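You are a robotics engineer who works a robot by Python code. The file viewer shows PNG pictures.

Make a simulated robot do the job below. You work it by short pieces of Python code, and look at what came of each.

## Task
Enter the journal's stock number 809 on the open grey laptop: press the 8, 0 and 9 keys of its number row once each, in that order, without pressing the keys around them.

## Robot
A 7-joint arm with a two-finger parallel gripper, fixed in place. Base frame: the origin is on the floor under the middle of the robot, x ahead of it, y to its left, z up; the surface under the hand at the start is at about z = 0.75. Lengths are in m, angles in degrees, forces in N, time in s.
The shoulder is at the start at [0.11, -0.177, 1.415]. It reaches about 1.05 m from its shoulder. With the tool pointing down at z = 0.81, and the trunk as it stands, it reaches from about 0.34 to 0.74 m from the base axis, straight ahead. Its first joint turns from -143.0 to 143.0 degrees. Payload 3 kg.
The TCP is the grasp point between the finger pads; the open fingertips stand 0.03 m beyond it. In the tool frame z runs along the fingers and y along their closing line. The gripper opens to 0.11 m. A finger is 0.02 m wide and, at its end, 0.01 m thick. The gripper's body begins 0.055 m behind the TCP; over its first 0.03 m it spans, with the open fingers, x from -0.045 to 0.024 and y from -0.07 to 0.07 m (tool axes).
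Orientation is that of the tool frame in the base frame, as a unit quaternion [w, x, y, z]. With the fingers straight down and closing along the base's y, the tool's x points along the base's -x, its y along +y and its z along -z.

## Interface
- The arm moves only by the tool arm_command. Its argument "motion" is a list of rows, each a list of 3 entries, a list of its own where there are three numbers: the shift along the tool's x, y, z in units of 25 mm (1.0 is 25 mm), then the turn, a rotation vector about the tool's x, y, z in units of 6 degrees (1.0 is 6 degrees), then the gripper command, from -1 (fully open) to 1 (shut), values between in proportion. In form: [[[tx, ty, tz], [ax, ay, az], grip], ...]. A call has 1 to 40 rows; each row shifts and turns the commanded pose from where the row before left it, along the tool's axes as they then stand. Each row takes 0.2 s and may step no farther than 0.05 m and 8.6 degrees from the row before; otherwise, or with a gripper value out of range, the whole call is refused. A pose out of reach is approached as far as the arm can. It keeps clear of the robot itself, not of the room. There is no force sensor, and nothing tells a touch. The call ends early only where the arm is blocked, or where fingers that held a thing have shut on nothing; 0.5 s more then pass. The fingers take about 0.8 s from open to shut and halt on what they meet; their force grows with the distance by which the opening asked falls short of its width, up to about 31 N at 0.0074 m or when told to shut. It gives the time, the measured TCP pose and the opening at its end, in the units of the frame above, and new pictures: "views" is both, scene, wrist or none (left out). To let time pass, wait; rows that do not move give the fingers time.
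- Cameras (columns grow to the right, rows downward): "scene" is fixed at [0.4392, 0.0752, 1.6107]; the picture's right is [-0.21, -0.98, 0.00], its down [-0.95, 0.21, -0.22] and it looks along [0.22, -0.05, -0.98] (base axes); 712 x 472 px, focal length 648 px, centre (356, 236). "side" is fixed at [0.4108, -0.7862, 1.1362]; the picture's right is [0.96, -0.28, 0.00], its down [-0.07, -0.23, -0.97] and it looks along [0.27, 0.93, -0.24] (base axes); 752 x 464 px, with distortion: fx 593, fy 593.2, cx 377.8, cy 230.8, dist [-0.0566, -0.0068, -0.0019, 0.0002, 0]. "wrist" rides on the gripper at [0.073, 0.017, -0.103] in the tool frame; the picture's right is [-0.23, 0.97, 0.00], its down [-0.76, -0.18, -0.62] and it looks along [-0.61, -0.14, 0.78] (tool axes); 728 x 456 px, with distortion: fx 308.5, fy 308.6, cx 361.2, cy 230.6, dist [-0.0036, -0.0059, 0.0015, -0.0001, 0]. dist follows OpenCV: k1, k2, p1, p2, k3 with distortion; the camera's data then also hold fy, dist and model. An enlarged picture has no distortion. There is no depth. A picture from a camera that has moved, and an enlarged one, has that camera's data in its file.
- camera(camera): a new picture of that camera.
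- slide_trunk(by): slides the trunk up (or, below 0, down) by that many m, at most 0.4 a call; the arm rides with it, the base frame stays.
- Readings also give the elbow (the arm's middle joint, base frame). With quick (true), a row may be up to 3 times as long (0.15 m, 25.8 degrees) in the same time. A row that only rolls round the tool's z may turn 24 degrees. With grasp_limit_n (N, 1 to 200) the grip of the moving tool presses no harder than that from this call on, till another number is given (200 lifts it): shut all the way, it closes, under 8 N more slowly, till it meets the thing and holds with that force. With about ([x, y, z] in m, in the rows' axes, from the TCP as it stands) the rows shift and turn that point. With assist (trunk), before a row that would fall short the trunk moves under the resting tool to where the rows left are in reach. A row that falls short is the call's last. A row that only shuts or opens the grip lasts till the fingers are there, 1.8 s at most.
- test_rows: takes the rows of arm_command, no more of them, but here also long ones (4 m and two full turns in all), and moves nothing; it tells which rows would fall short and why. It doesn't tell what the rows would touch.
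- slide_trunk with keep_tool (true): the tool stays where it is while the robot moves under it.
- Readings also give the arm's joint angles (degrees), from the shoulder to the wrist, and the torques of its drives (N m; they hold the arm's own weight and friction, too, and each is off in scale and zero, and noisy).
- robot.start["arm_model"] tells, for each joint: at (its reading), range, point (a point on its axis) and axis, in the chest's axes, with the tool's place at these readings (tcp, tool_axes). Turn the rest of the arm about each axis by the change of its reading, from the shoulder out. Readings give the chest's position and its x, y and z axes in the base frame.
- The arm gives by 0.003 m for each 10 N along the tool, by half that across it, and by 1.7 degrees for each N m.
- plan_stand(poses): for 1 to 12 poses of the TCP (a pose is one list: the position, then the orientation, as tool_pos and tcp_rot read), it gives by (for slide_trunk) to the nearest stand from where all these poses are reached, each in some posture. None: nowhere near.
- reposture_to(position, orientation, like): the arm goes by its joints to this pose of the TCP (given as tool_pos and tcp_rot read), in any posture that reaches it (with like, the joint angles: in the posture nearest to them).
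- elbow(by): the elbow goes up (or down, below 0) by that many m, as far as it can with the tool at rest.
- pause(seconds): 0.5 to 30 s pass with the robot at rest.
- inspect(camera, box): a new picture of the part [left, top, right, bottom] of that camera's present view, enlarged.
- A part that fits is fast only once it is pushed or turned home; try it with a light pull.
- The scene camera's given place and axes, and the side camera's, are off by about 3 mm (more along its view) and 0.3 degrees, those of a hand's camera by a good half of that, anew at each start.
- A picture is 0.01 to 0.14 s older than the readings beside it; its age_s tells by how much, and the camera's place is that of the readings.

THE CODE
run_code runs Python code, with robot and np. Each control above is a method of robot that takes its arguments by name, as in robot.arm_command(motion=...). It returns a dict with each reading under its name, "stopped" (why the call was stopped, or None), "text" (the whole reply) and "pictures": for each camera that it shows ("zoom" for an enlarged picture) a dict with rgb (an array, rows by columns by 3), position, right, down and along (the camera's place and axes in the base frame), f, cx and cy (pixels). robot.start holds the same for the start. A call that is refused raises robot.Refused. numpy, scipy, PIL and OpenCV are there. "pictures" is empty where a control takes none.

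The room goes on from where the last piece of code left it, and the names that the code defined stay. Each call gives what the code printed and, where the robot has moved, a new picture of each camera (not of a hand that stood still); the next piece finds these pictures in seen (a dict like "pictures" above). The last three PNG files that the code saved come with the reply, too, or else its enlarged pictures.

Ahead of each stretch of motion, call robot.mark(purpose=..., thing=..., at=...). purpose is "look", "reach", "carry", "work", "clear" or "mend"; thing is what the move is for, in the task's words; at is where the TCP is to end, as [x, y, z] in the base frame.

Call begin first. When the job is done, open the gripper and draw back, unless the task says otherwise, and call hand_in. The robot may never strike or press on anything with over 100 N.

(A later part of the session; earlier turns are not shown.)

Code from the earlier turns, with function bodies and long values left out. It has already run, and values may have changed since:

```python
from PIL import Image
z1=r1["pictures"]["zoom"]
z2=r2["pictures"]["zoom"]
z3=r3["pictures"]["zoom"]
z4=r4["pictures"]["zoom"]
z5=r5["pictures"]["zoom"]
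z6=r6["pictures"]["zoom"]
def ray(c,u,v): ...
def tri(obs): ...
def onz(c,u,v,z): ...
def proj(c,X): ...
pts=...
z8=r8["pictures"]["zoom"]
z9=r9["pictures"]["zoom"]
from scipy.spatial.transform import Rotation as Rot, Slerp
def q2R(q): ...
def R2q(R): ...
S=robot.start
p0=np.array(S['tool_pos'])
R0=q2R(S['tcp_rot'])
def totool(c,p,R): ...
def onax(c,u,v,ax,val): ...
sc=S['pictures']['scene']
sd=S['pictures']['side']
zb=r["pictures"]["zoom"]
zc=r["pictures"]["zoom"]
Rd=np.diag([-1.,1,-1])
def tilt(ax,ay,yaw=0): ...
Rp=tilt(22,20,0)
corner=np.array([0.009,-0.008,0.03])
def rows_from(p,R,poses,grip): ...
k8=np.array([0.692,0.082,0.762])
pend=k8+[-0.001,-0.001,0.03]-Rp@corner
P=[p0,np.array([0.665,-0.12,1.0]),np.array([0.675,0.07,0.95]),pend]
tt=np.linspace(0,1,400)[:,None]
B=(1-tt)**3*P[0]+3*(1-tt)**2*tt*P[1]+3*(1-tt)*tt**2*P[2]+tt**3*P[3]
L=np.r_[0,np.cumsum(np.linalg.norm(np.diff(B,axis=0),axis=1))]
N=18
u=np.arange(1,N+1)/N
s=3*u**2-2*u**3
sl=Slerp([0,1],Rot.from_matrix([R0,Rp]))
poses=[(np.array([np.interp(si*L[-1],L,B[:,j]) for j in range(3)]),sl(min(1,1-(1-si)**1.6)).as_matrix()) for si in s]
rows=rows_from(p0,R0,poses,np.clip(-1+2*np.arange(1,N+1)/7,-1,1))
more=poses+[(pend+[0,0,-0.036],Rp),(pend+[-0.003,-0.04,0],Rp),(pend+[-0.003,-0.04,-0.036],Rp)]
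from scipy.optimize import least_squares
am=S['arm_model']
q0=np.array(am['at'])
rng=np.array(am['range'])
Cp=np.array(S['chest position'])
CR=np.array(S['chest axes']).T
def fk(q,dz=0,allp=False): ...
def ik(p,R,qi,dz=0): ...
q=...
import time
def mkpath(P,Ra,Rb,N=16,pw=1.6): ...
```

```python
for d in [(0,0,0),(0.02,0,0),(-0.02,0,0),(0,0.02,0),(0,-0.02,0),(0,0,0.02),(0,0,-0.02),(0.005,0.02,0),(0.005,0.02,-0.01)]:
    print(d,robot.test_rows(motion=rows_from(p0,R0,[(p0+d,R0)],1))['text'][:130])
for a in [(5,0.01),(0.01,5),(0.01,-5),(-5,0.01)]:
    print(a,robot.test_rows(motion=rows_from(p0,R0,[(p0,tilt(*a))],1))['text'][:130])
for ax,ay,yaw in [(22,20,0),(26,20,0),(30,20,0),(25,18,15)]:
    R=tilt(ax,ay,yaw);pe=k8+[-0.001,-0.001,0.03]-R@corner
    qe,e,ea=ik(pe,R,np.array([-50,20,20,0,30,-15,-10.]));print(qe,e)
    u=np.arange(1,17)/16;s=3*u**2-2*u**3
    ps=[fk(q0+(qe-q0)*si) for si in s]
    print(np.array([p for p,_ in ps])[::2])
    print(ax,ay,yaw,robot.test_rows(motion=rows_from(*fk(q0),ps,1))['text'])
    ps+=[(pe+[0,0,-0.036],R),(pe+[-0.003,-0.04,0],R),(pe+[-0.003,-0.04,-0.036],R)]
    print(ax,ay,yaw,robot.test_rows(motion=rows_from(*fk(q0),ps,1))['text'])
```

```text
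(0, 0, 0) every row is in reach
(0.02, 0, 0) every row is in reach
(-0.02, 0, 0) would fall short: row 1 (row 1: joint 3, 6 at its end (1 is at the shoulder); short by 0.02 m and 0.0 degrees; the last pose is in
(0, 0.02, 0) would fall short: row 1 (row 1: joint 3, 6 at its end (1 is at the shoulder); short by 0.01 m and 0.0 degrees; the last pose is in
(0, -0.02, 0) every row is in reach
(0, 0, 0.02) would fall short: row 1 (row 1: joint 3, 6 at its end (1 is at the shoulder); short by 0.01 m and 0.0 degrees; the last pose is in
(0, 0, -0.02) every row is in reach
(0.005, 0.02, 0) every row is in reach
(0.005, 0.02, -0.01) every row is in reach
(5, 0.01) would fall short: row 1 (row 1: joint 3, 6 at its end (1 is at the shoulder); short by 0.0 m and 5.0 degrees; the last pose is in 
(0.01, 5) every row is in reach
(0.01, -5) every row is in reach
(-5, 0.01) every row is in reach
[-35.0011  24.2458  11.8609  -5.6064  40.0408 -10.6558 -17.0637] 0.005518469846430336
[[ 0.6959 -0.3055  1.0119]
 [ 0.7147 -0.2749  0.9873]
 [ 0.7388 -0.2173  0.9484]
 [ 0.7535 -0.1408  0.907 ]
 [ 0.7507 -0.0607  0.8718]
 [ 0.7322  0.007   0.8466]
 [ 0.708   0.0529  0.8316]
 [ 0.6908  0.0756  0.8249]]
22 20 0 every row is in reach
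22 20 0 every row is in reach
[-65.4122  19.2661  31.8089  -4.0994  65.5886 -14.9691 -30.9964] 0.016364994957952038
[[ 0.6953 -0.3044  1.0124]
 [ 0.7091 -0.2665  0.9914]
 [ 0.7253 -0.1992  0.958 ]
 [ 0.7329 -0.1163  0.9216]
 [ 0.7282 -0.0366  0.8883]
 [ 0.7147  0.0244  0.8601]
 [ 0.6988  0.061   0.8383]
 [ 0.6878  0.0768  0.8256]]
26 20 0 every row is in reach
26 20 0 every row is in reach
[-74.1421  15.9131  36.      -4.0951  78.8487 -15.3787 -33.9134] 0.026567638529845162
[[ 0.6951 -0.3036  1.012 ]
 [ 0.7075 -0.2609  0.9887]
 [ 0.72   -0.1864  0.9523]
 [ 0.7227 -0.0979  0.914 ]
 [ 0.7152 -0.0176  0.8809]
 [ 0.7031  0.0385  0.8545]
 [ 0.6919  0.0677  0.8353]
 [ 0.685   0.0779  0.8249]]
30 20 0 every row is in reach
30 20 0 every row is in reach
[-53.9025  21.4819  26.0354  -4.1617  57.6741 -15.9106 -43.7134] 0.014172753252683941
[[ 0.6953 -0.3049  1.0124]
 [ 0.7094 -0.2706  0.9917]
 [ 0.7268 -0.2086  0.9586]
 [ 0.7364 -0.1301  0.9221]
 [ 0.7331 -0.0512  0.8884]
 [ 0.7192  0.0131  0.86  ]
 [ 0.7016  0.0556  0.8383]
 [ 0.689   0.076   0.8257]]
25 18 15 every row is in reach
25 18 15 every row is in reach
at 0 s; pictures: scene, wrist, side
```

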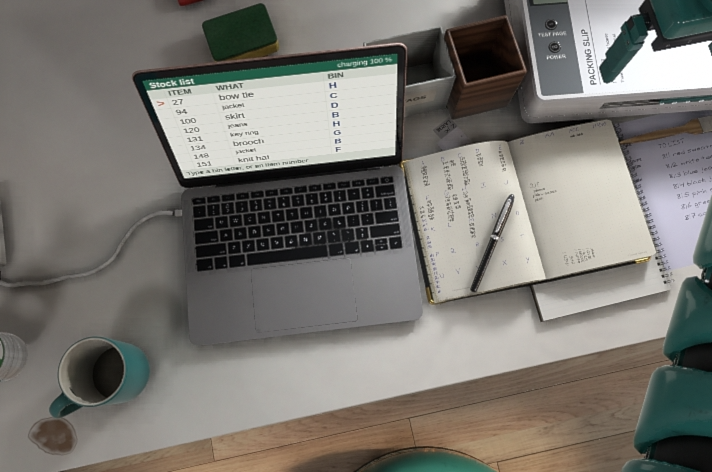

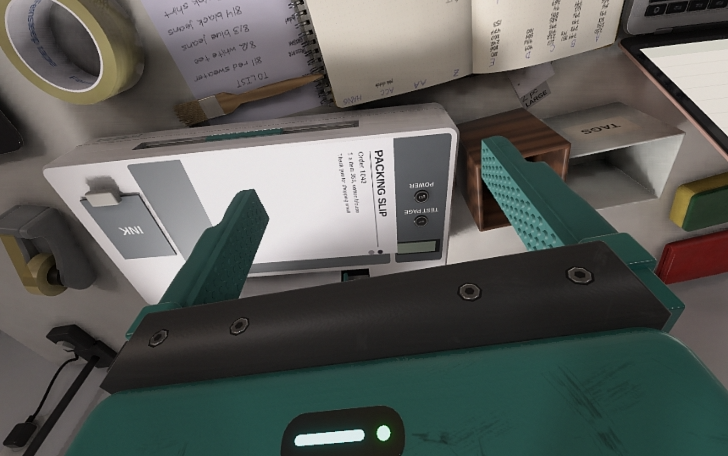

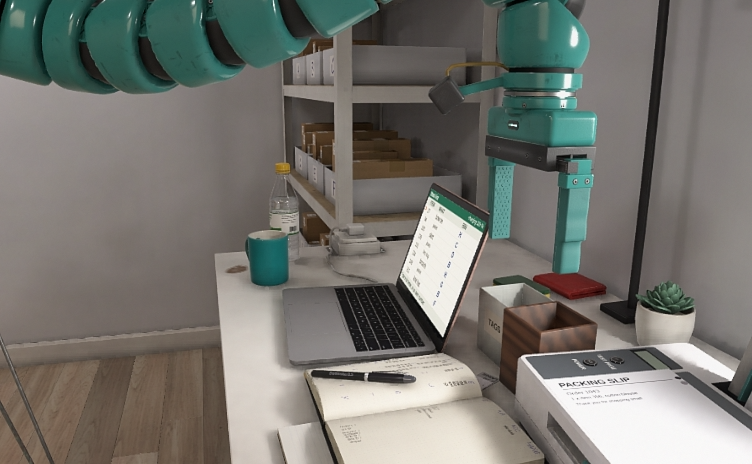

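```python
import cv2
def und(c,u,v):
    K=np.array([[c['f'],0,c['cx']],[0,c.get('fy',c['f']),c['cy']],[0,0,1]])
    return cv2.undistortPoints(np.array([[[u,v]]],float),K,np.array(c['dist']),P=K)[0,0]
print('wood pot',tri([(sc,527,68),(z8,594,370)]),tri([(sc,446,30),(z8,632,301)]))
print('printer btn',tri([(sc,555,48),(sd,*und(sd,589,364))]))
lidp=np.array([0.7264,-0.042,0.7732]);n=np.cross(np.array([0.7558,0.246,0.7732])-lidp,np.array([0.7856,-0.0475,0.9433])-lidp);n/=-np.linalg.norm(n);print(n)
hand=np.array([[x,y,0.03] for x in(-.01,.01) for y in (-.012,.012)]+[[x,y,z] for x in(-.05,.03) for y in(-.07,.07) for z in(-.055,-.13)]+[[-.06,0,-.2]])
def clear(ps):
    return min(((p+hand@R.T-lidp)@n).min() for p,R in ps if p[1]>-0.13)
good=[]
for ax,ay in [(24,20)]:
  R=tilt(ax,ay,0);pe=k8+[-0.001,-0.001,0.03]-R@corner
  for P1 in [(0.70,-0.2,0.95),(0.71,-0.2,0.95),(0.72,-0.2,0.96),(0.735,-0.2,0.96)]:
    for P2 in [(0.67,0.04,0.91),(0.69,0.04,0.91)]:
      for pw in (1.0,1.3):
        ps=mkpath([p0,np.array(P1),np.array(P2),pe],R0,R,pw=pw)
        ex=[(pe+[0,0,-0.036],R),(pe+[-0.003,-0.04,0],R),(pe+[-0.003,-0.04,-0.036],R)]
        print(P1,P2,pw,round(clear(ps),3),robot.test_rows(motion=rows_from(p0,R0,ps+ex,1))['text'][:120])
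```

```text
wood pot (array([ 0.7763, -0.2206,  0.8514]), [np.float64(0.00046038680434496), np.float64(0.00046038680434522857)]) (array([ 0.8532, -0.1339,  0.8484]), [np.float64(0.0018719139423875413), np.float64(0.0018719139423876354)])
printer btn (array([ 0.8075, -0.2738,  0.8293]), [np.float64(0.0017767821266539894), np.float64(0.001776782126654027)])
[-0.9391  0.0959  0.3299]
(0.7, -0.2, 0.95) (0.67, 0.04, 0.91) 1.0 0.036 would fall short: row 2, 3, 4, 5, 6, 7, 8, 9, 10, 11, 12, 13, 14, 15, 16, 17, 18, 19 (row 2: joint 3, 6 at its end (1 is
(0.7, -0.2, 0.95) (0.67, 0.04, 0.91) 1.3 0.036 would fall short: row 1, 2, 3, 4, 5, 6, 7, 8, 9, 10, 11, 12, 13, 14, 15, 16, 17, 18, 19 (row 1: joint 3, 6 at its end (1
(0.7, -0.2, 0.95) (0.69, 0.04, 0.91) 1.0 0.036 would fall short: row 2, 3, 4, 5, 6, 7, 8, 9, 10, 11, 12, 13, 14, 15, 16, 17, 18, 19 (row 2: joint 3, 6 at its end (1 is
(0.7, -0.2, 0.95) (0.69, 0.04, 0.91) 1.3 0.036 would fall short: row 2, 3, 4, 5, 6, 7, 8, 9, 10, 11, 12, 13, 14, 15, 16, 17, 18, 19 (row 2: joint 3, 6 at its end (1 is
(0.71, -0.2, 0.95) (0.67, 0.04, 0.91) 1.0 0.036 would fall short: row 2, 3, 4, 5, 6, 7, 8, 9, 10, 11, 12, 13, 14, 15, 16, 17, 18, 19 (row 2: joint 3, 6 at its end (1 is
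(0.71, -0.2, 0.95) (0.67, 0.04, 0.91) 1.3 0.036 would fall short: row 2, 3, 4, 5, 6, 7, 8, 9, 10, 11, 12, 13, 14, 15, 16, 17, 18, 19 (row 2: joint 3, 6 at its end (1 is
(0.71, -0.2, 0.95) (0.69, 0.04, 0.91) 1.0 0.036 would fall short: row 2, 3, 4, 5, 6, 7, 8, 9, 10, 11, 12, 13, 14, 15, 16, 17, 18, 19 (row 2: joint 3, 6 at its end (1 is
(0.71, -0.2, 0.95) (0.69, 0.04, 0.91) 1.3 0.036 would fall short: row 2, 3, 4, 5, 6, 7, 8, 9, 10, 11, 12, 13, 14, 15, 16, 17, 18, 19 (row 2: joint 3, 6 at its end (1 is
(0.72, -0.2, 0.96) (0.67, 0.04, 0.91) 1.0 0.036 would fall short: row 2, 3, 4, 5, 6, 7, 8, 9, 10, 11, 12, 13, 14 (row 2: joint 3, 6 at its end (1 is at the shoulder); s
(0.72, -0.2, 0.96) (0.67, 0.04, 0.91) 1.3 0.036 would fall short: row 2, 3, 4, 5, 6, 7, 8, 9, 10, 11, 12, 13, 14, 15, 16, 17, 18, 19 (row 2: joint 3, 6 at its end (1 is
(0.72, -0.2, 0.96) (0.69, 0.04, 0.91) 1.0 0.036 would fall short: row 2, 3, 4, 5, 6, 7, 8, 9, 10, 11 (row 2: joint 3, 6 at its end (1 is at the shoulder); short by 0.01
(0.72, -0.2, 0.96) (0.69, 0.04, 0.91) 1.3 0.036 would fall short: row 2, 3, 4, 5, 6, 7, 8, 9, 10, 11, 12, 13, 14, 15, 16, 17, 18, 19 (row 2: joint 3, 6 at its end (1 is
(0.735, -0.2, 0.96) (0.67, 0.04, 0.91) 1.0 0.036 every row is in reach
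(0.735, -0.2, 0.96) (0.67, 0.04, 0.91) 1.3 0.036 would fall short: row 2, 3, 4, 5, 6 (row 2: joint 3, 6 at its end (1 is at the shoulder); short by 0.012 m and 1.0 degre
(0.735, -0.2, 0.96) (0.69, 0.04, 0.91) 1.0 0.036 every row is in reach
(0.735, -0.2, 0.96) (0.69, 0.04, 0.91) 1.3 0.036 would fall short: row 2, 3, 4, 5, 6, 7, 8 (row 2: joint 3, 6 at its end (1 is at the shoulder); short by 0.01 m and 1.0
at 0 s; pictures: scene, wrist, side
```

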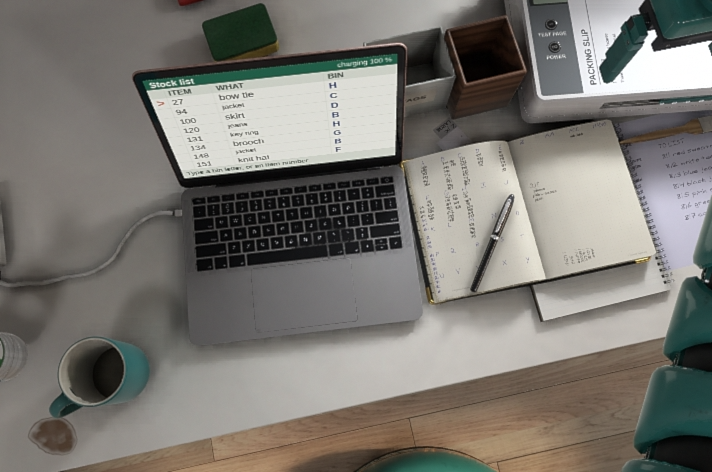

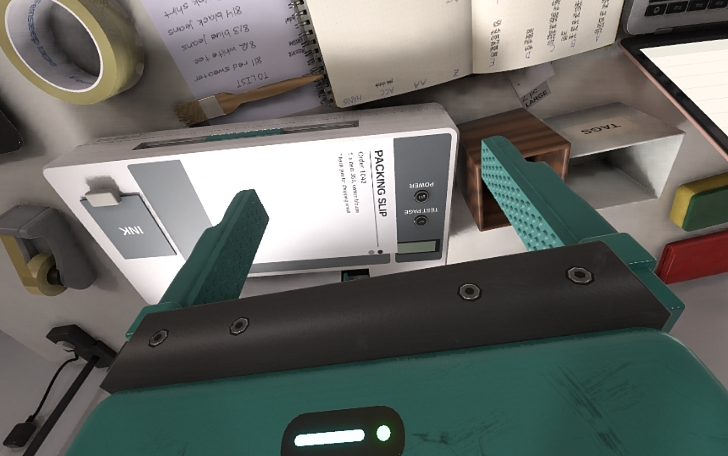

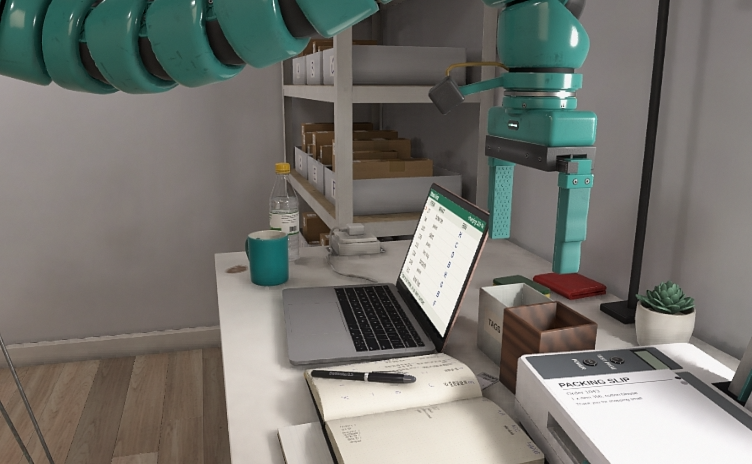

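```python
Rp=tilt(25,20,0);pe=k8+[-0.001,-0.001,0.028]-Rp@corner
ps=mkpath([p0,np.array((0.745,-0.2,0.955)),np.array((0.672,0.045,0.91)),pe],R0,Rp,pw=1.0)
rows=rows_from(p0,R0,ps,np.clip(-1+2*np.arange(1,17)/6,-1,1))
t=robot.test_rows(motion=rows)['text'];print(t,clear(ps),max(np.linalg.norm(r[0]) for r in rows))
if t.startswith('every row'):
    robot.mark(purpose="reach",thing="8 key of the laptop's number row",at=pe.tolist())
    A=robot.arm_command(motion=rows,views="both");print(A['text']);print(pe,R2q(Rp))
    cmd_p,cmd_R=pe.copy(),Rp.copy()
```

```text
every row is in reach 0.035643526915056296 1.6597577701539665
time_s: 4.3
tool_pos: [0.6876, 0.0793, 0.8226]
tcp_rot: [0.209, 0.001, 0.964, 0.164]
opening: 0.0001
joint angles: [-47.7, 8.4, 24.1, 18.6, 45.3, -24.5, 35.8]
joint torques: [0.15, 14.25, 6.25, 4.13, 0.05, 0.59, 0.01]
elbow: [0.4113, -0.1213, 1.0072]
joints allow a turn about the tool's z of: [140.0, -200.0]
trunk travel left (down, up): [-0.722, 0.168]
chest position: [0.0024, -0.0008, 1.3302]
chest axes: [[1.0, 0.0, -0.0016], [0.0, 1.0, 0.0008], [0.0016, -0.0008, 1.0]]
[0.6866 0.0786 0.8219] [np.float64(0.20804967990240994), np.float64(0.0), np.float64(0.9645437709981891), np.float64(0.16239040772501803)]
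at 4 s; pictures: scene, wrist, side
```

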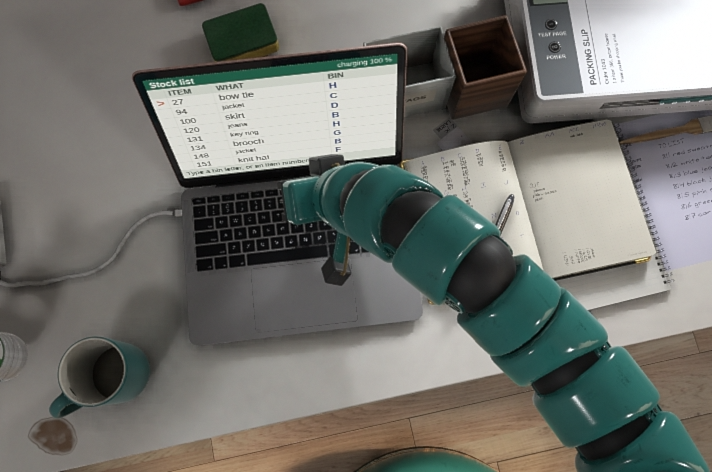

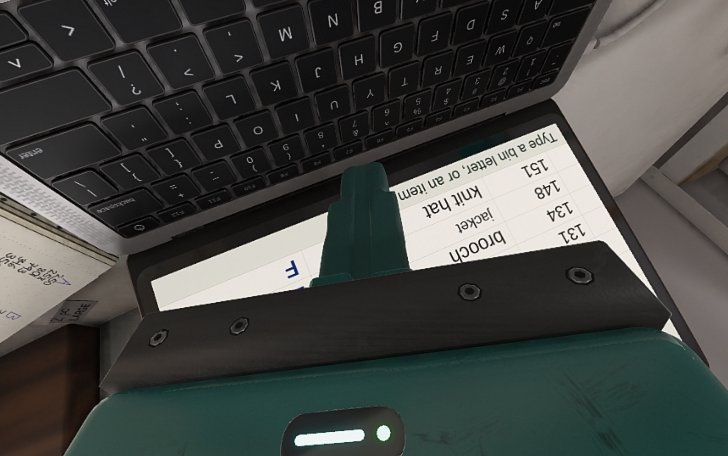

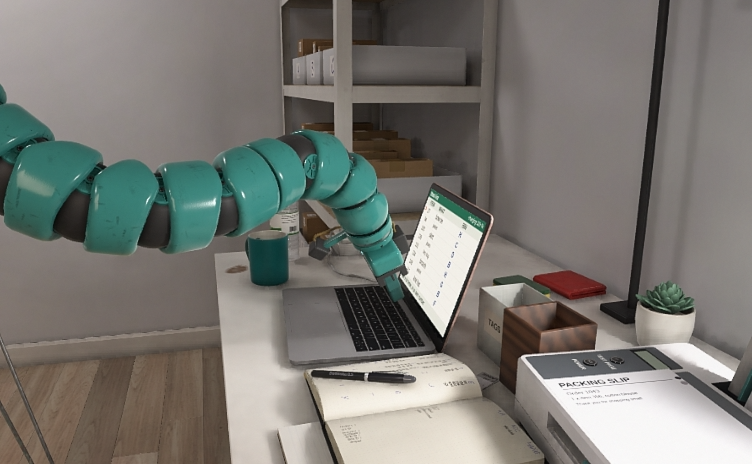

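```python
p1=np.array(A['tool_pos']);R1=q2R(A['tcp_rot'])
s1=robot.inspect(camera="side", box=[335,270,460,347])["pictures"]["zoom"]
w1=robot.inspect(camera="wrist", box=[230,90,410,203])["pictures"]["zoom"]
w2=robot.inspect(camera="wrist", box=[90,0,490,250])["pictures"]["zoom"]
for z in (s1,w1,w2): print({k:v for k,v in z.items() if k!='rgb'})
print({k:v for k,v in totool(w1,p1,R1).items() if k!='rgb'})
for nme,z in (('s1',s1),('w1',w1),('w2',w2)):
    im=(255*(z['rgb']/255.)**0.6).astype(np.uint8)
    Image.fromarray(im).resize((im.shape[1]*2,im.shape[0]*2),Image.LANCZOS).save(nme+'.png')
```

```text
{'position': array([ 0.4108, -0.7862,  1.1362]), 'right': array([ 0.9594, -0.2821,  0.    ]), 'down': array([-0.0686, -0.2333, -0.97  ]), 'along': array([ 0.2736,  0.9306, -0.2432]), 'f': 3511.5, 'cx': 258.8, 'cy': -232.3, 'age_s': 0.037}
{'position': array([0.5772, 0.0673, 0.8874]), 'right': array([0.1444, 0.9061, 0.3976]), 'down': array([ 0.4569, -0.4174,  0.7855]), 'along': array([ 0.8777,  0.0683, -0.4742]), 'f': 1230.9, 'cx': 528.8, 'cy': 563.4, 'age_s': 0.034}
{'position': array([0.5772, 0.0673, 0.8874]), 'right': array([0.1444, 0.9061, 0.3976]), 'down': array([ 0.4569, -0.4174,  0.7855]), 'along': array([ 0.8777,  0.0683, -0.4742]), 'f': 548.9, 'cx': 494.0, 'cy': 418.9, 'age_s': 0.034}
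{'position': array([ 0.0738,  0.0165, -0.104 ]), 'right': array([-0.228 ,  0.9736,  0.0029]), 'down': array([-0.7627, -0.1767, -0.6221]), 'along': array([-0.6052, -0.144 ,  0.7828]), 'f': 1230.9, 'cx': 528.8, 'cy': 563.4, 'age_s': 0.034}
at 4 s; pictures: s1.png, w1.png, w2.png
```

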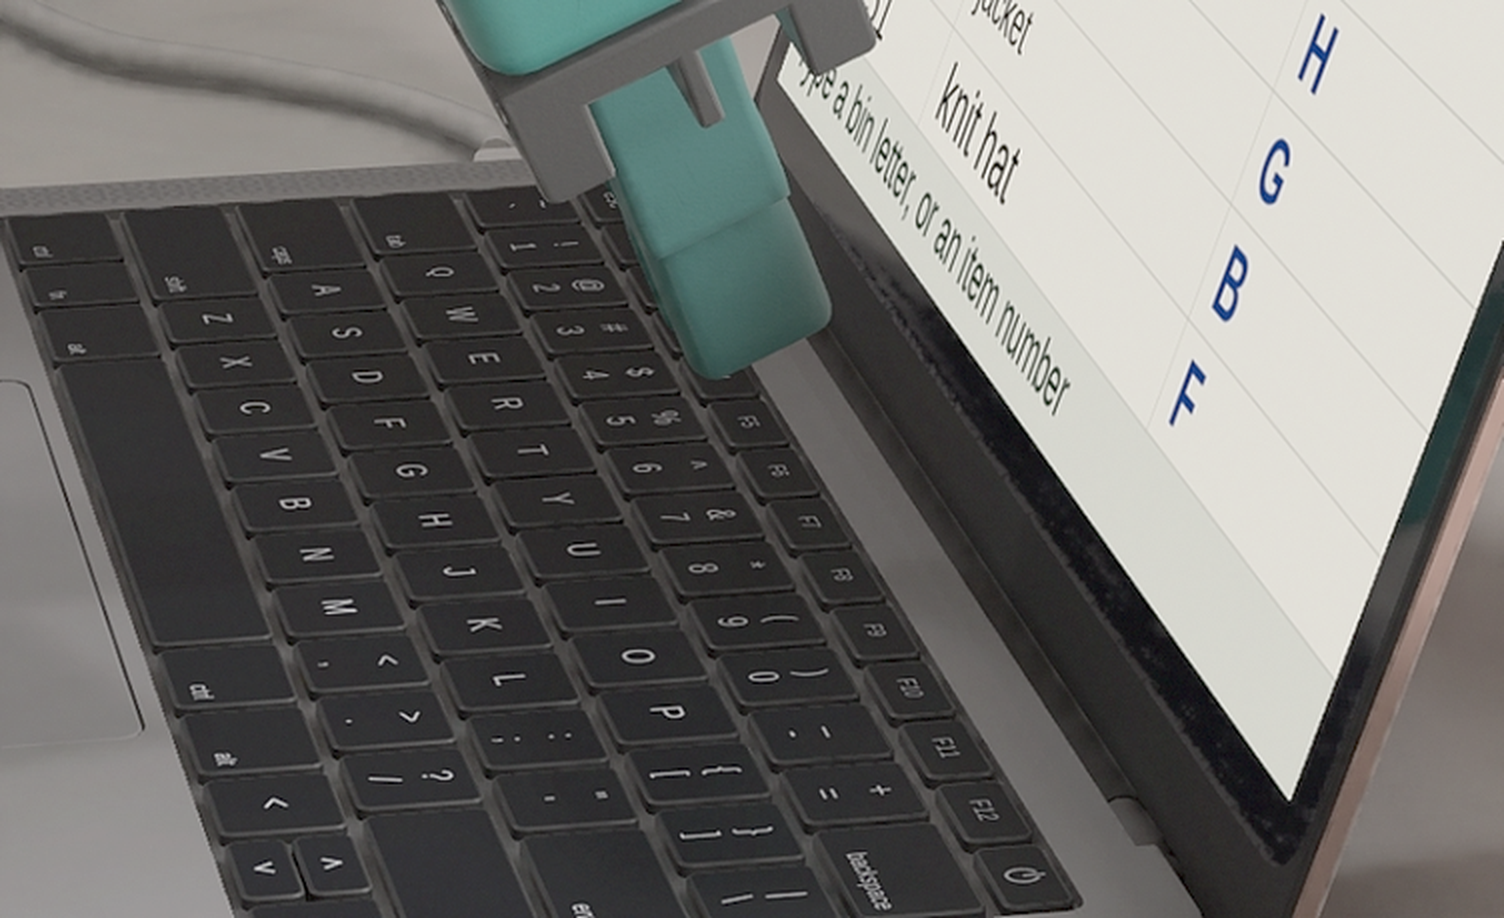

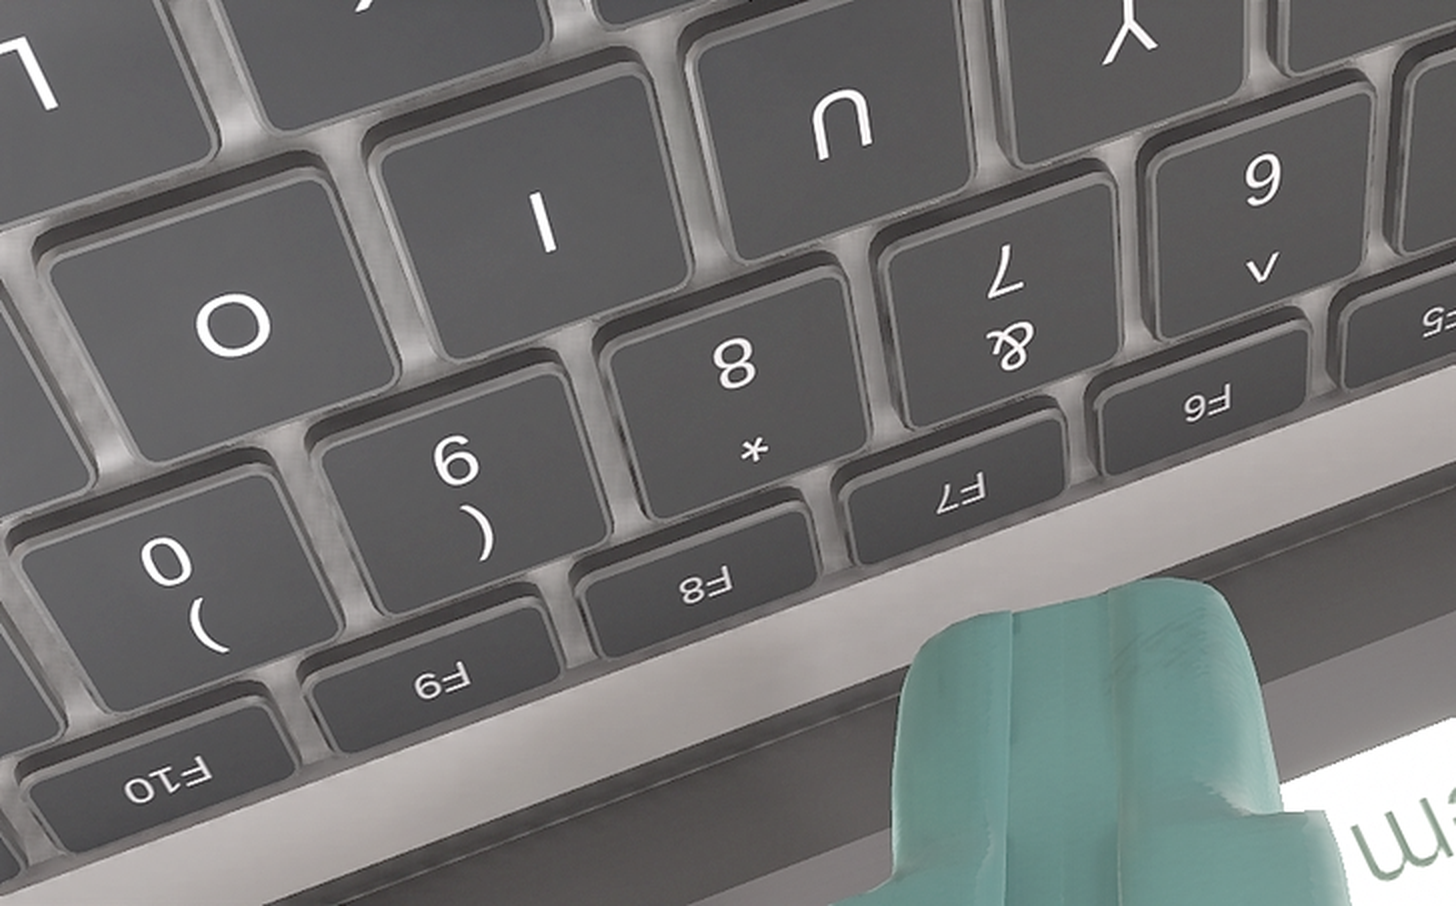

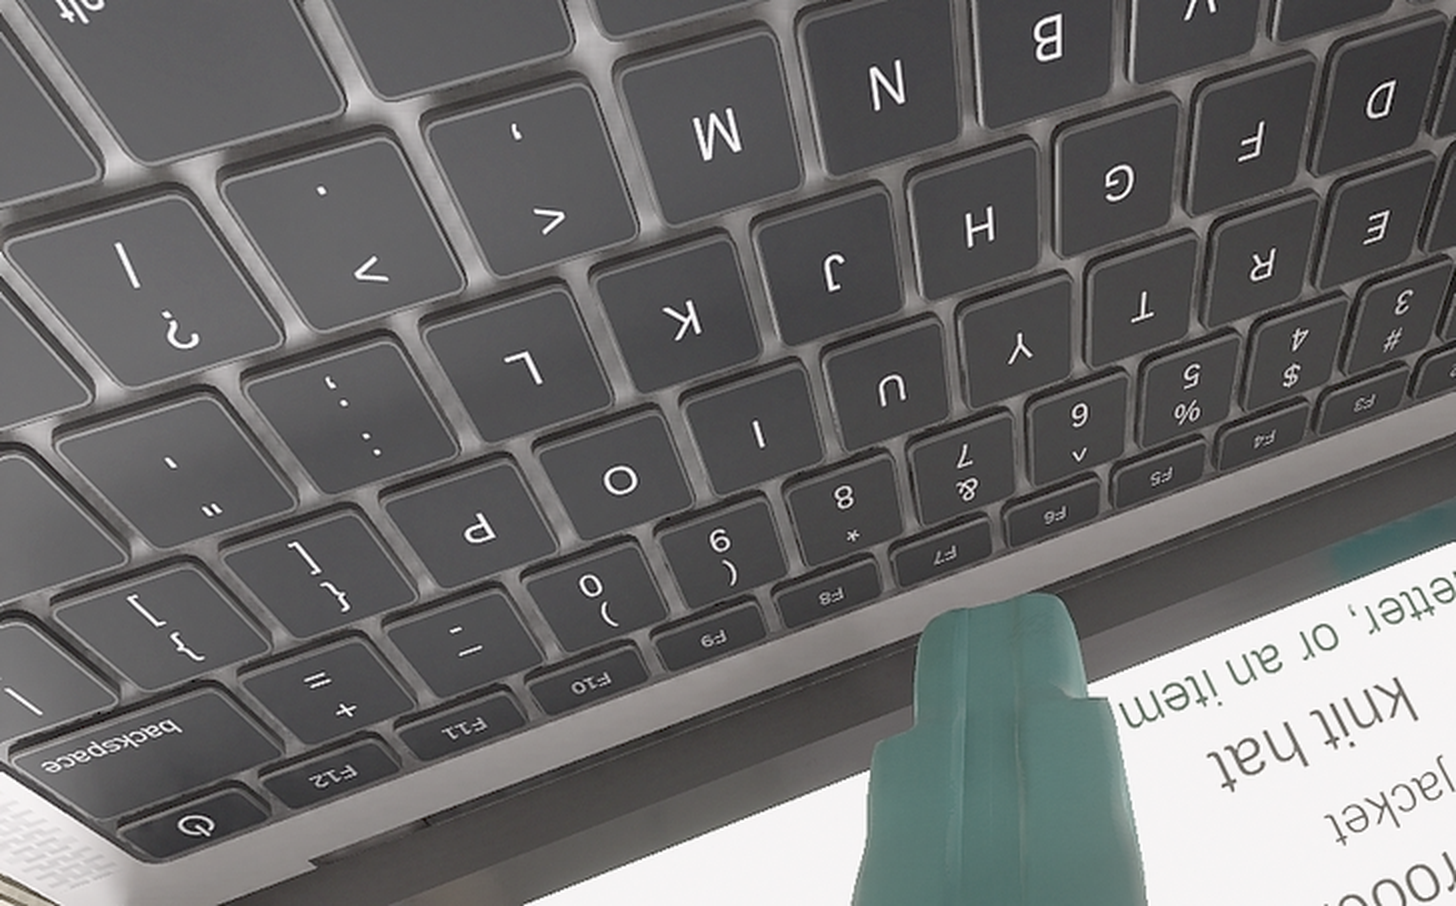

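```python
W2=dict(power=(196,825),P=(480,528),O=(620,480),I=(759,433),U=(891,389),Y=(1019,346),T=(1142,306),R=(1262,265),E=(1377,227),L=(524,368),K=(683,319),J=(833,272),H=(981,226),G=(1119,182),F=(1252,141),D=(1380,99),M=(717,134),N=(887,85),B=(1048,38));W2.update({'8':(844,497),'9':(719,540),'0':(590,586)})
S1=dict(power=(1023,876),P=(667,712),O=(638,656),I=(610,601),U=(582,549),Y=(557,499),T=(532,451),R=(507,404),E=(484,358),L=(509,679),K=(484,624),J=(459,572),H=(435,520),G=(411,470),F=(389,423),D=(367,377),M=(339,606),N=(316,554),B=(295,503));S1.update({'8':(703,568),'9':(732,621),'0':(763,677)})
Z1=dict(Y=(332,160),T=(291,164.5),R=(249,170),E=(207.5,174.5),H=(347,198),G=(305,202.5),F=(263,207.5),D=(221,212),N=(372,234.5),B=(329.5,239.5),J=(388.5,193),L=(472,184))
names=list(W2)
def adj(c,d):
    M=np.array([c['right'],c['down'],c['along']]).T
    M2=M@Rot.from_rotvec(d[3:]).as_matrix()
    return dict(c,position=c['position']+M@d[:3],right=M2[:,0],down=M2[:,1],along=M2[:,2])
def res(x):
    dsc,dsd,dw=x[:6],x[6:12],x[12:18];zk=x[18];e0=x[19:22];e1=x[22:25];c0=x[25:28];c1=x[28:31];XY=x[31:].reshape(-1,2)
    r=[]
    for d,s,a in((dsc,.003,.3),(dsd,.003,.3),(dw,.0017,.2)): r+=list(d[:3]/np.array([s,s,1.7*s]))+list(d[3:]/np.radians(a))
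    r+=list(np.r_[e0,e1,c0,c1]/0.0006)
    cw2=adj(w2,dw);cw2['position']=cw2['position']+c1;cw1=adj(w1,dw);cw1['position']=cw1['position']+c1
    cs1=adj(s1,dsd);cz1=adj(z1,dsc);cz2=adj(z2,dsc)
    def w0(z):
        c=adj(z,dw);c['position']=c['position']+c0;return c
    for k,xy in zip(names,XY):
        X=np.r_[xy,zk]
        r+=list((proj(cw2,X)-np.array(W2[k])/2)/1.0)+list((proj(cs1,X)-np.array(S1[k])/2)/1.0)
        if k in Z1: r+=list((proj(cz1,X)-Z1[k])/0.7)
        if k in pts: r+=list((proj(cz2,X)-pts[k][0])/1.)
        if k=='power': r+=list((proj(w0(zc),X)-(316,76))/4)
    for z,uv,t in((z5,(217,76),(.0095,.055,.03)),(z5,(217,213),(-.0095,.055,.03)),(z6,(381,72),(.0095,-.055,.03)),(z6,(438,185),(-.0095,-.055,.03))):
        r+=list((proj(w0(z),p0+e0+R0@t)-uv)/3)
    for uv,t in(((170,277),(.0095,.055,.03)),((229,273),(-.0095,.055,.03)),((382,391),(.0095,-.055,.03))):
        r+=list((proj(adj(z4,dsd),p0+e0+R0@t)-uv)/2)
    r+=list((proj(adj(zb,dsc),p0+e0+R0@(.0095,.055,.03))-(252,366))/5)
    r+=list((proj(cw1,p1+e1+R1@(.0095,0,.03))-np.array((1062,599))/2)/3)
    r+=list((proj(cs1,p1+e1+R1@(0,-.0085,.0295))-np.array((770,354))/2)/3)
    return np.array(r)
x0=np.r_[np.zeros(18),0.76,np.zeros(12),np.concatenate([onz(w2,*(np.array(W2[k])/2),0.76)[:2] for k in names])]
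so=least_squares(res,x0,x_scale=0.001);x=so.x
cov=np.linalg.inv(so.jac.T@so.jac)
print('rms',np.sqrt(np.mean(so.fun**2)),'zk',x[18],np.sqrt(cov[18,18]));print(x[:18].reshape(3,6),x[19:31].reshape(4,3));print(so.fun[-20:].round(1))
KX=dict(zip(names,x[31:].reshape(-1,2)));print(KX, np.linalg.norm(KX['P']-KX['E'])/7)
dsc,dsd,dw=x[:6],x[6:12],x[12:18];zk=x[18]
cw1=adj(w1,dw);cw1['position']=cw1['position']+x[28:31];cs1=adj(s1,dsd)
tip,er=tri([(cw1,938/2,630/2),(cs1,714/2,378/2)]);print('tip',tip,er,R1.T@(tip-p1-x[22:25]))
keys={}
for k,cs in {'8':[(603,345),(838,268),(872,447),(645,525)],'9':[(314,447),(562,364),(615,537),(380,620)],'0':[(12,551),(271,464),(345,633),(103,718)]}.items():
    Q=np.array([onz(cw1,u/2,v/2,zk) for u,v in cs]);keys[k]=Q.mean(0);print(k,Q.mean(0),np.linalg.norm(Q-np.roll(Q,1,0),axis=1))
for k,uv in {'8':(131,171),'9':(214,162),'0':(296,152.5)}.items(): print(k,onz(adj(z2,dsc),*uv,zk))
tw=totool(cw1,p1+x[22:25],R1)
for uv in [(1012,611),(970,616),(938,630),(915,655),(900,700),(893,800),(1160,578),(1205,585),(1235,620),(1262,700)]: print(onax(tw,uv[0]/2,uv[1]/2,0,0.009))
```

```text
rms 0.2954202410495236 zk 0.7647374212295561 0.0006560714841399564
[[ 0.0011 -0.0018  0.003   0.0039  0.0022  0.0018]
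 [-0.0017 -0.0003  0.0031  0.0027 -0.0004 -0.0059]
 [-0.0012  0.0006 -0.0014  0.0011 -0.      0.0024]] [[-0.0001  0.0002  0.0001]
 [ 0.0001  0.     -0.    ]
 [ 0.0002 -0.0001 -0.0001]
 [-0.0003 -0.0001  0.0001]]
[-0.2  0.1 -0.5  0.4 -0.  -0.1  0.6 -0.1  0.1  0.2 -0.1  0.2 -0.7 -0.5
  0.4 -0.2 -0.1 -0.  -0.2 -0.2]
{'power': array([ 0.6985, -0.0269]), 'P': array([0.671 , 0.0332]), 'O': array([0.6727, 0.0518]), 'I': array([0.6745, 0.0707]), 'U': array([0.6764, 0.0896]), 'Y': array([0.6783, 0.1086]), 'T': array([0.6802, 0.1274]), 'R': array([0.6819, 0.1465]), 'E': array([0.6838, 0.1655]), 'L': array([0.6539, 0.0488]), 'K': array([0.6559, 0.0678]), 'J': array([0.6577, 0.0866]), 'H': array([0.6596, 0.1057]), 'G': array([0.6614, 0.1246]), 'F': array([0.6633, 0.1436]), 'D': array([0.665 , 0.1626]), 'M': array([0.6386, 0.0789]), 'N': array([0.6404, 0.0979]), 'B': array([0.6423, 0.1169]), '8': array([0.6904, 0.0785]), '9': array([0.6885, 0.0596]), '0': array([0.6867, 0.0406])} 0.018995932910321086
tip [0.6925 0.0822 0.7907] [np.float64(0.00041243896890448236), np.float64(0.0004124389689045695)] [ 0.0086 -0.0077  0.0302]
8 [0.6936 0.0782 0.7647] [0.0157 0.0159 0.0157 0.0167]
9 [0.6918 0.0594 0.7647] [0.0156 0.0161 0.0155 0.0167]
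0 [0.6899 0.0405 0.7647] [0.0155 0.0162 0.0154 0.0166]
8 [0.6936 0.0783 0.7647]
9 [0.6916 0.0593 0.7647]
0 [0.6899 0.0405 0.7647]
[ 0.009  -0.0032  0.0308]
[ 0.009  -0.0058  0.0314]
[ 0.009  -0.0078  0.0304]
[ 0.009  -0.0091  0.0278]
[ 0.009  -0.0098  0.0225]
[ 0.009  -0.0096  0.0111]
[0.009 0.006 0.031]
[0.009  0.0087 0.0288]
[0.009  0.0102 0.0236]
[0.009  0.0111 0.0137]
at 4 s; pictures: none, as the robot has not moved
```

```python
off=cmd_p-tip   # commanded TCP minus fingertip corner
print(off)
def aim(k,h): return keys[k]+[-0.0005,-0.001,h]+off
def go(pl,views="both",grip=1):
    global cmd_p
    rows=rows_from(cmd_p,cmd_R,[(p,cmd_R) for p in pl],grip)
    t=robot.test_rows(motion=rows)['text']
    if not t.startswith('every row'): print(t);return None
    r=robot.arm_command(motion=rows,views=views);cmd_p=pl[-1].copy();print(r['text'],r['stopped'],cmd_p);return r
robot.mark(purpose="work",thing="8 key of the laptop's number row",at=aim('8',-0.0025).tolist())
B1=go([aim('8',h) for h in (0.016,0.008,0.003,-0.0025,-0.0025,0.006,0.013)])
def look():
    s=robot.inspect(camera="side", box=[335,270,460,347])["pictures"]["zoom"]
    w=robot.inspect(camera="wrist", box=[270,100,450,213])["pictures"]["zoom"]
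    v=robot.inspect(camera="scene", box=[125,35,425,235])["pictures"]["zoom"]
    return s,w,v
s2,w3,v2=look()
```

```text
[-0.0059 -0.0036  0.0312]
time_s: 6.1
tool_pos: [0.6874, 0.0737, 0.8089]
tcp_rot: [0.207, 0.001, 0.965, 0.163]
opening: 0.0001
joint angles: [-47.4, 8.3, 23.5, 18.1, 44.5, -23.9, 34.4]
joint torques: [0.41, 13.45, 6.09, 3.89, 0.22, 0.48, -0.03]
elbow: [0.4124, -0.1214, 1.0011]
joints allow a turn about the tool's z of: [140.0, -200.0]
trunk travel left (down, up): [-0.722, 0.168]
chest position: [0.0024, -0.0008, 1.3302]
chest axes: [[1.0, 0.0, -0.0016], [0.0, 1.0, 0.0008], [0.0016, -0.0008, 1.0]] None [0.6872 0.0736 0.809 ]
at 6 s; pictures: scene, wrist, side, 082_zoom.png, 083_zoom.png, 084_zoom.png
```

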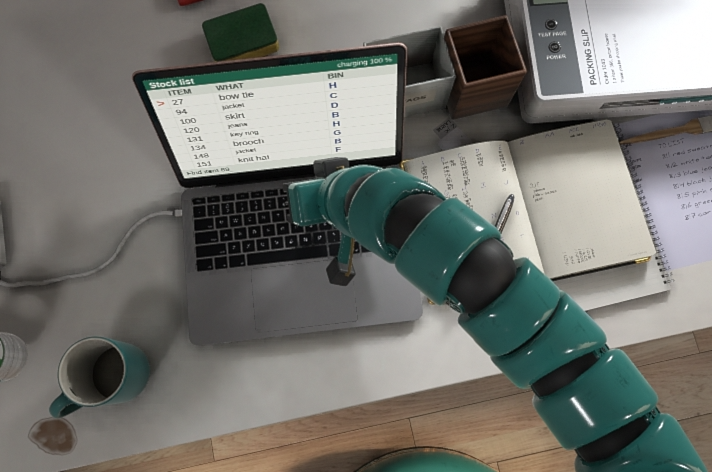

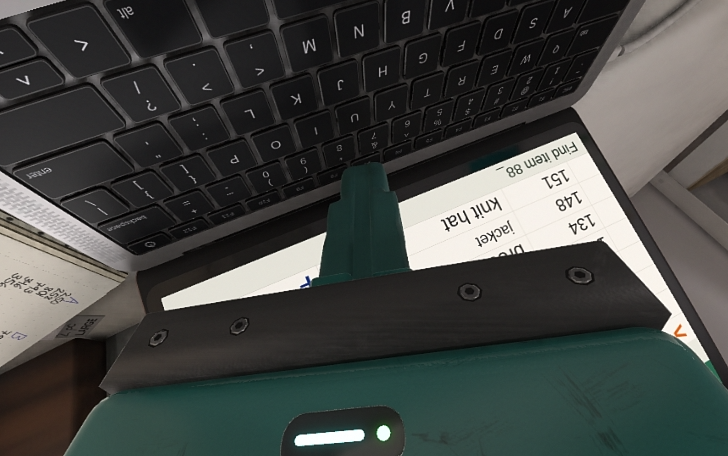

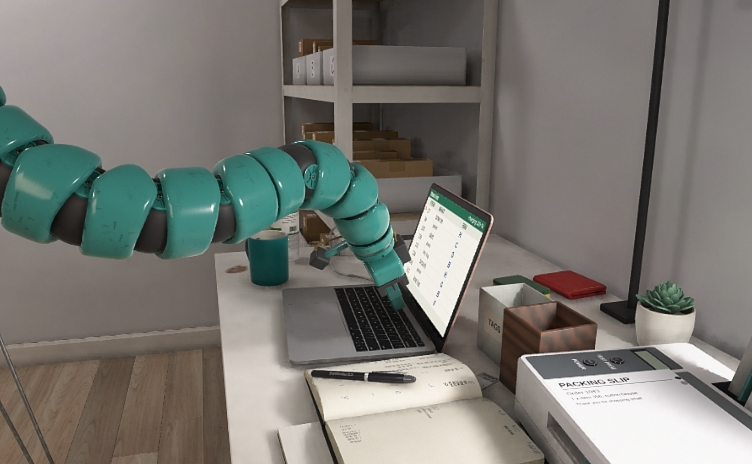

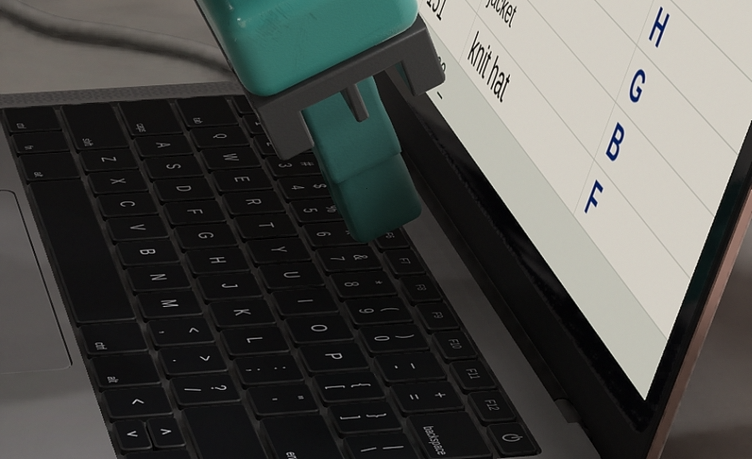

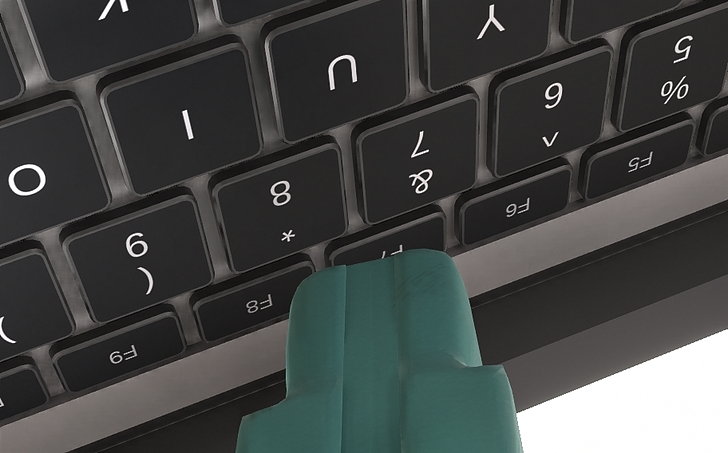

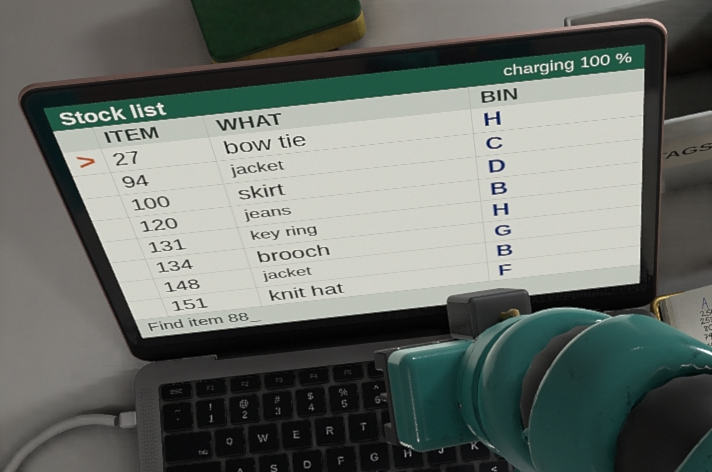

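```python
p2=np.array(B1['tool_pos']);R2=q2R(B1['tcp_rot'])
cw3=adj(w3,dw);cs2=adj(s2,dsd)
print('tip',tri([(cw3,309,275),(cs2,362,242)]),'expected',cmd_p-off)
print('8 glyph',tri([(cw3,281,194),(cs2,351.5,284)]),KX['8'],zk)
print('U glyph',tri([(cw3,343,72),(cs2,291,274.5)]),KX['U'],zk)
r=robot.pause(seconds=10);print(r['time_s'])
a=robot.inspect(camera="wrist", box=[420,110,620,235])["pictures"]["zoom"]
Image.fromarray(a['rgb'][::-1,::-1]).save('line.png')
b=robot.inspect(camera="scene", box=[125,35,425,235])["pictures"]["zoom"]
Image.fromarray(b['rgb']).save('scr.png')
```

```text
tip (array([0.6926, 0.0771, 0.7772]), [np.float64(0.00025552246679994434), np.float64(0.0002555224668001562)]) expected [0.6931 0.0772 0.7777]
8 glyph (array([0.6905, 0.0786, 0.7649]), [np.float64(0.00014002464796661644), np.float64(0.00014002464796677248)]) [0.6904 0.0785] 0.7647374212295561
U glyph (array([0.6764, 0.0896, 0.7649]), [np.float64(0.00019804799027363268), np.float64(0.00019804799027384483)]) [0.6764 0.0896] 0.7647374212295561
16.1
at 16 s; pictures: scene, wrist, side, line.png, scr.png
```

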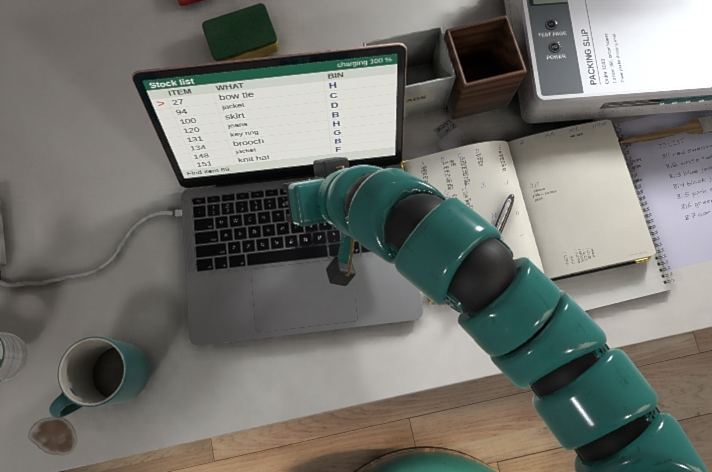

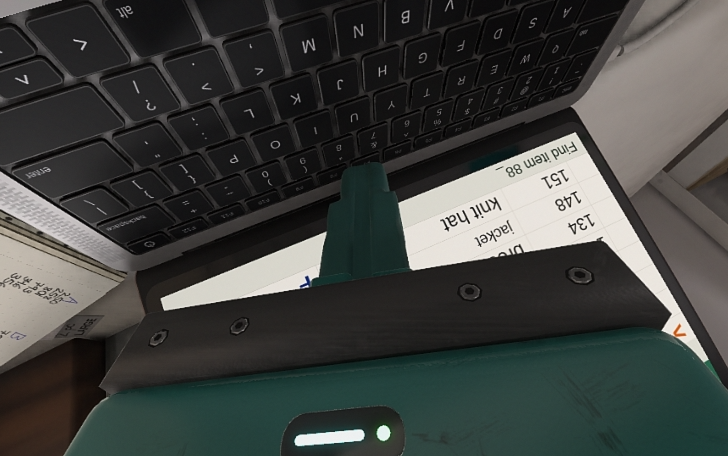

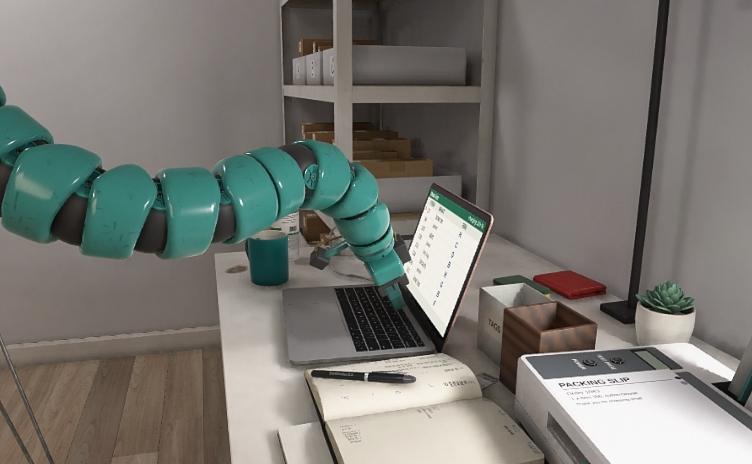

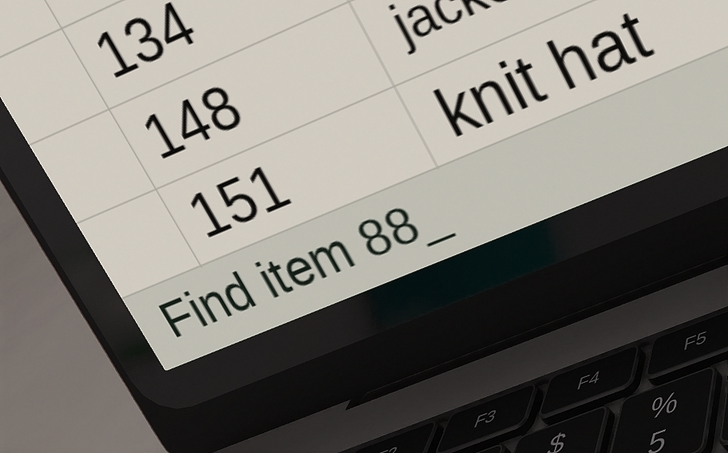

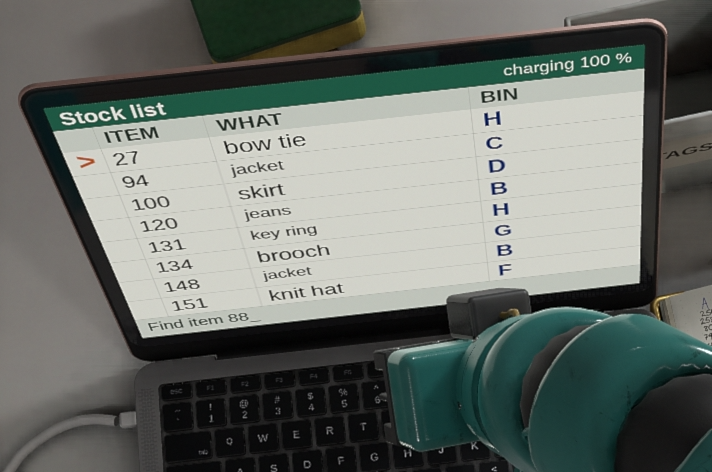

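```python
robot.mark(purpose="work",thing="0 key of the laptop's number row",at=aim('0',-0.004).tolist())
a,b=cmd_p.copy(),aim('0',0.013)
B2=go([a+(b-a)*0.3+[0,0,0.002],a+(b-a)*0.75+[0,0,0.001],aim('0',0.009),aim('0',0.003),aim('0',-0.004),aim('0',0.006),aim('0',0.013)])
s3,w4,v3=look()
```

```text
time_s: 18.0
tool_pos: [0.6837, 0.0361, 0.8089]
tcp_rot: [0.208, 0.001, 0.965, 0.162]
opening: 0.0001
joint angles: [-42.1, 7.2, 23.9, 19.5, 47.5, -24.3, 33.1]
joint torques: [0.45, 12.97, 6.2, 2.62, 0.23, 0.7, 0.05]
elbow: [0.4024, -0.1564, 0.9969]
joints allow a turn about the tool's z of: [170.0, -200.0]
trunk travel left (down, up): [-0.722, 0.168]
chest position: [0.0024, -0.001, 1.3302]
chest axes: [[1.0, 0.0, -0.0017], [0.0, 1.0, 0.001], [0.0017, -0.001, 1.0]] None [0.6835 0.0358 0.809 ]
at 18 s; pictures: scene, wrist, side, 092_zoom.png, 093_zoom.png, 094_zoom.png
```

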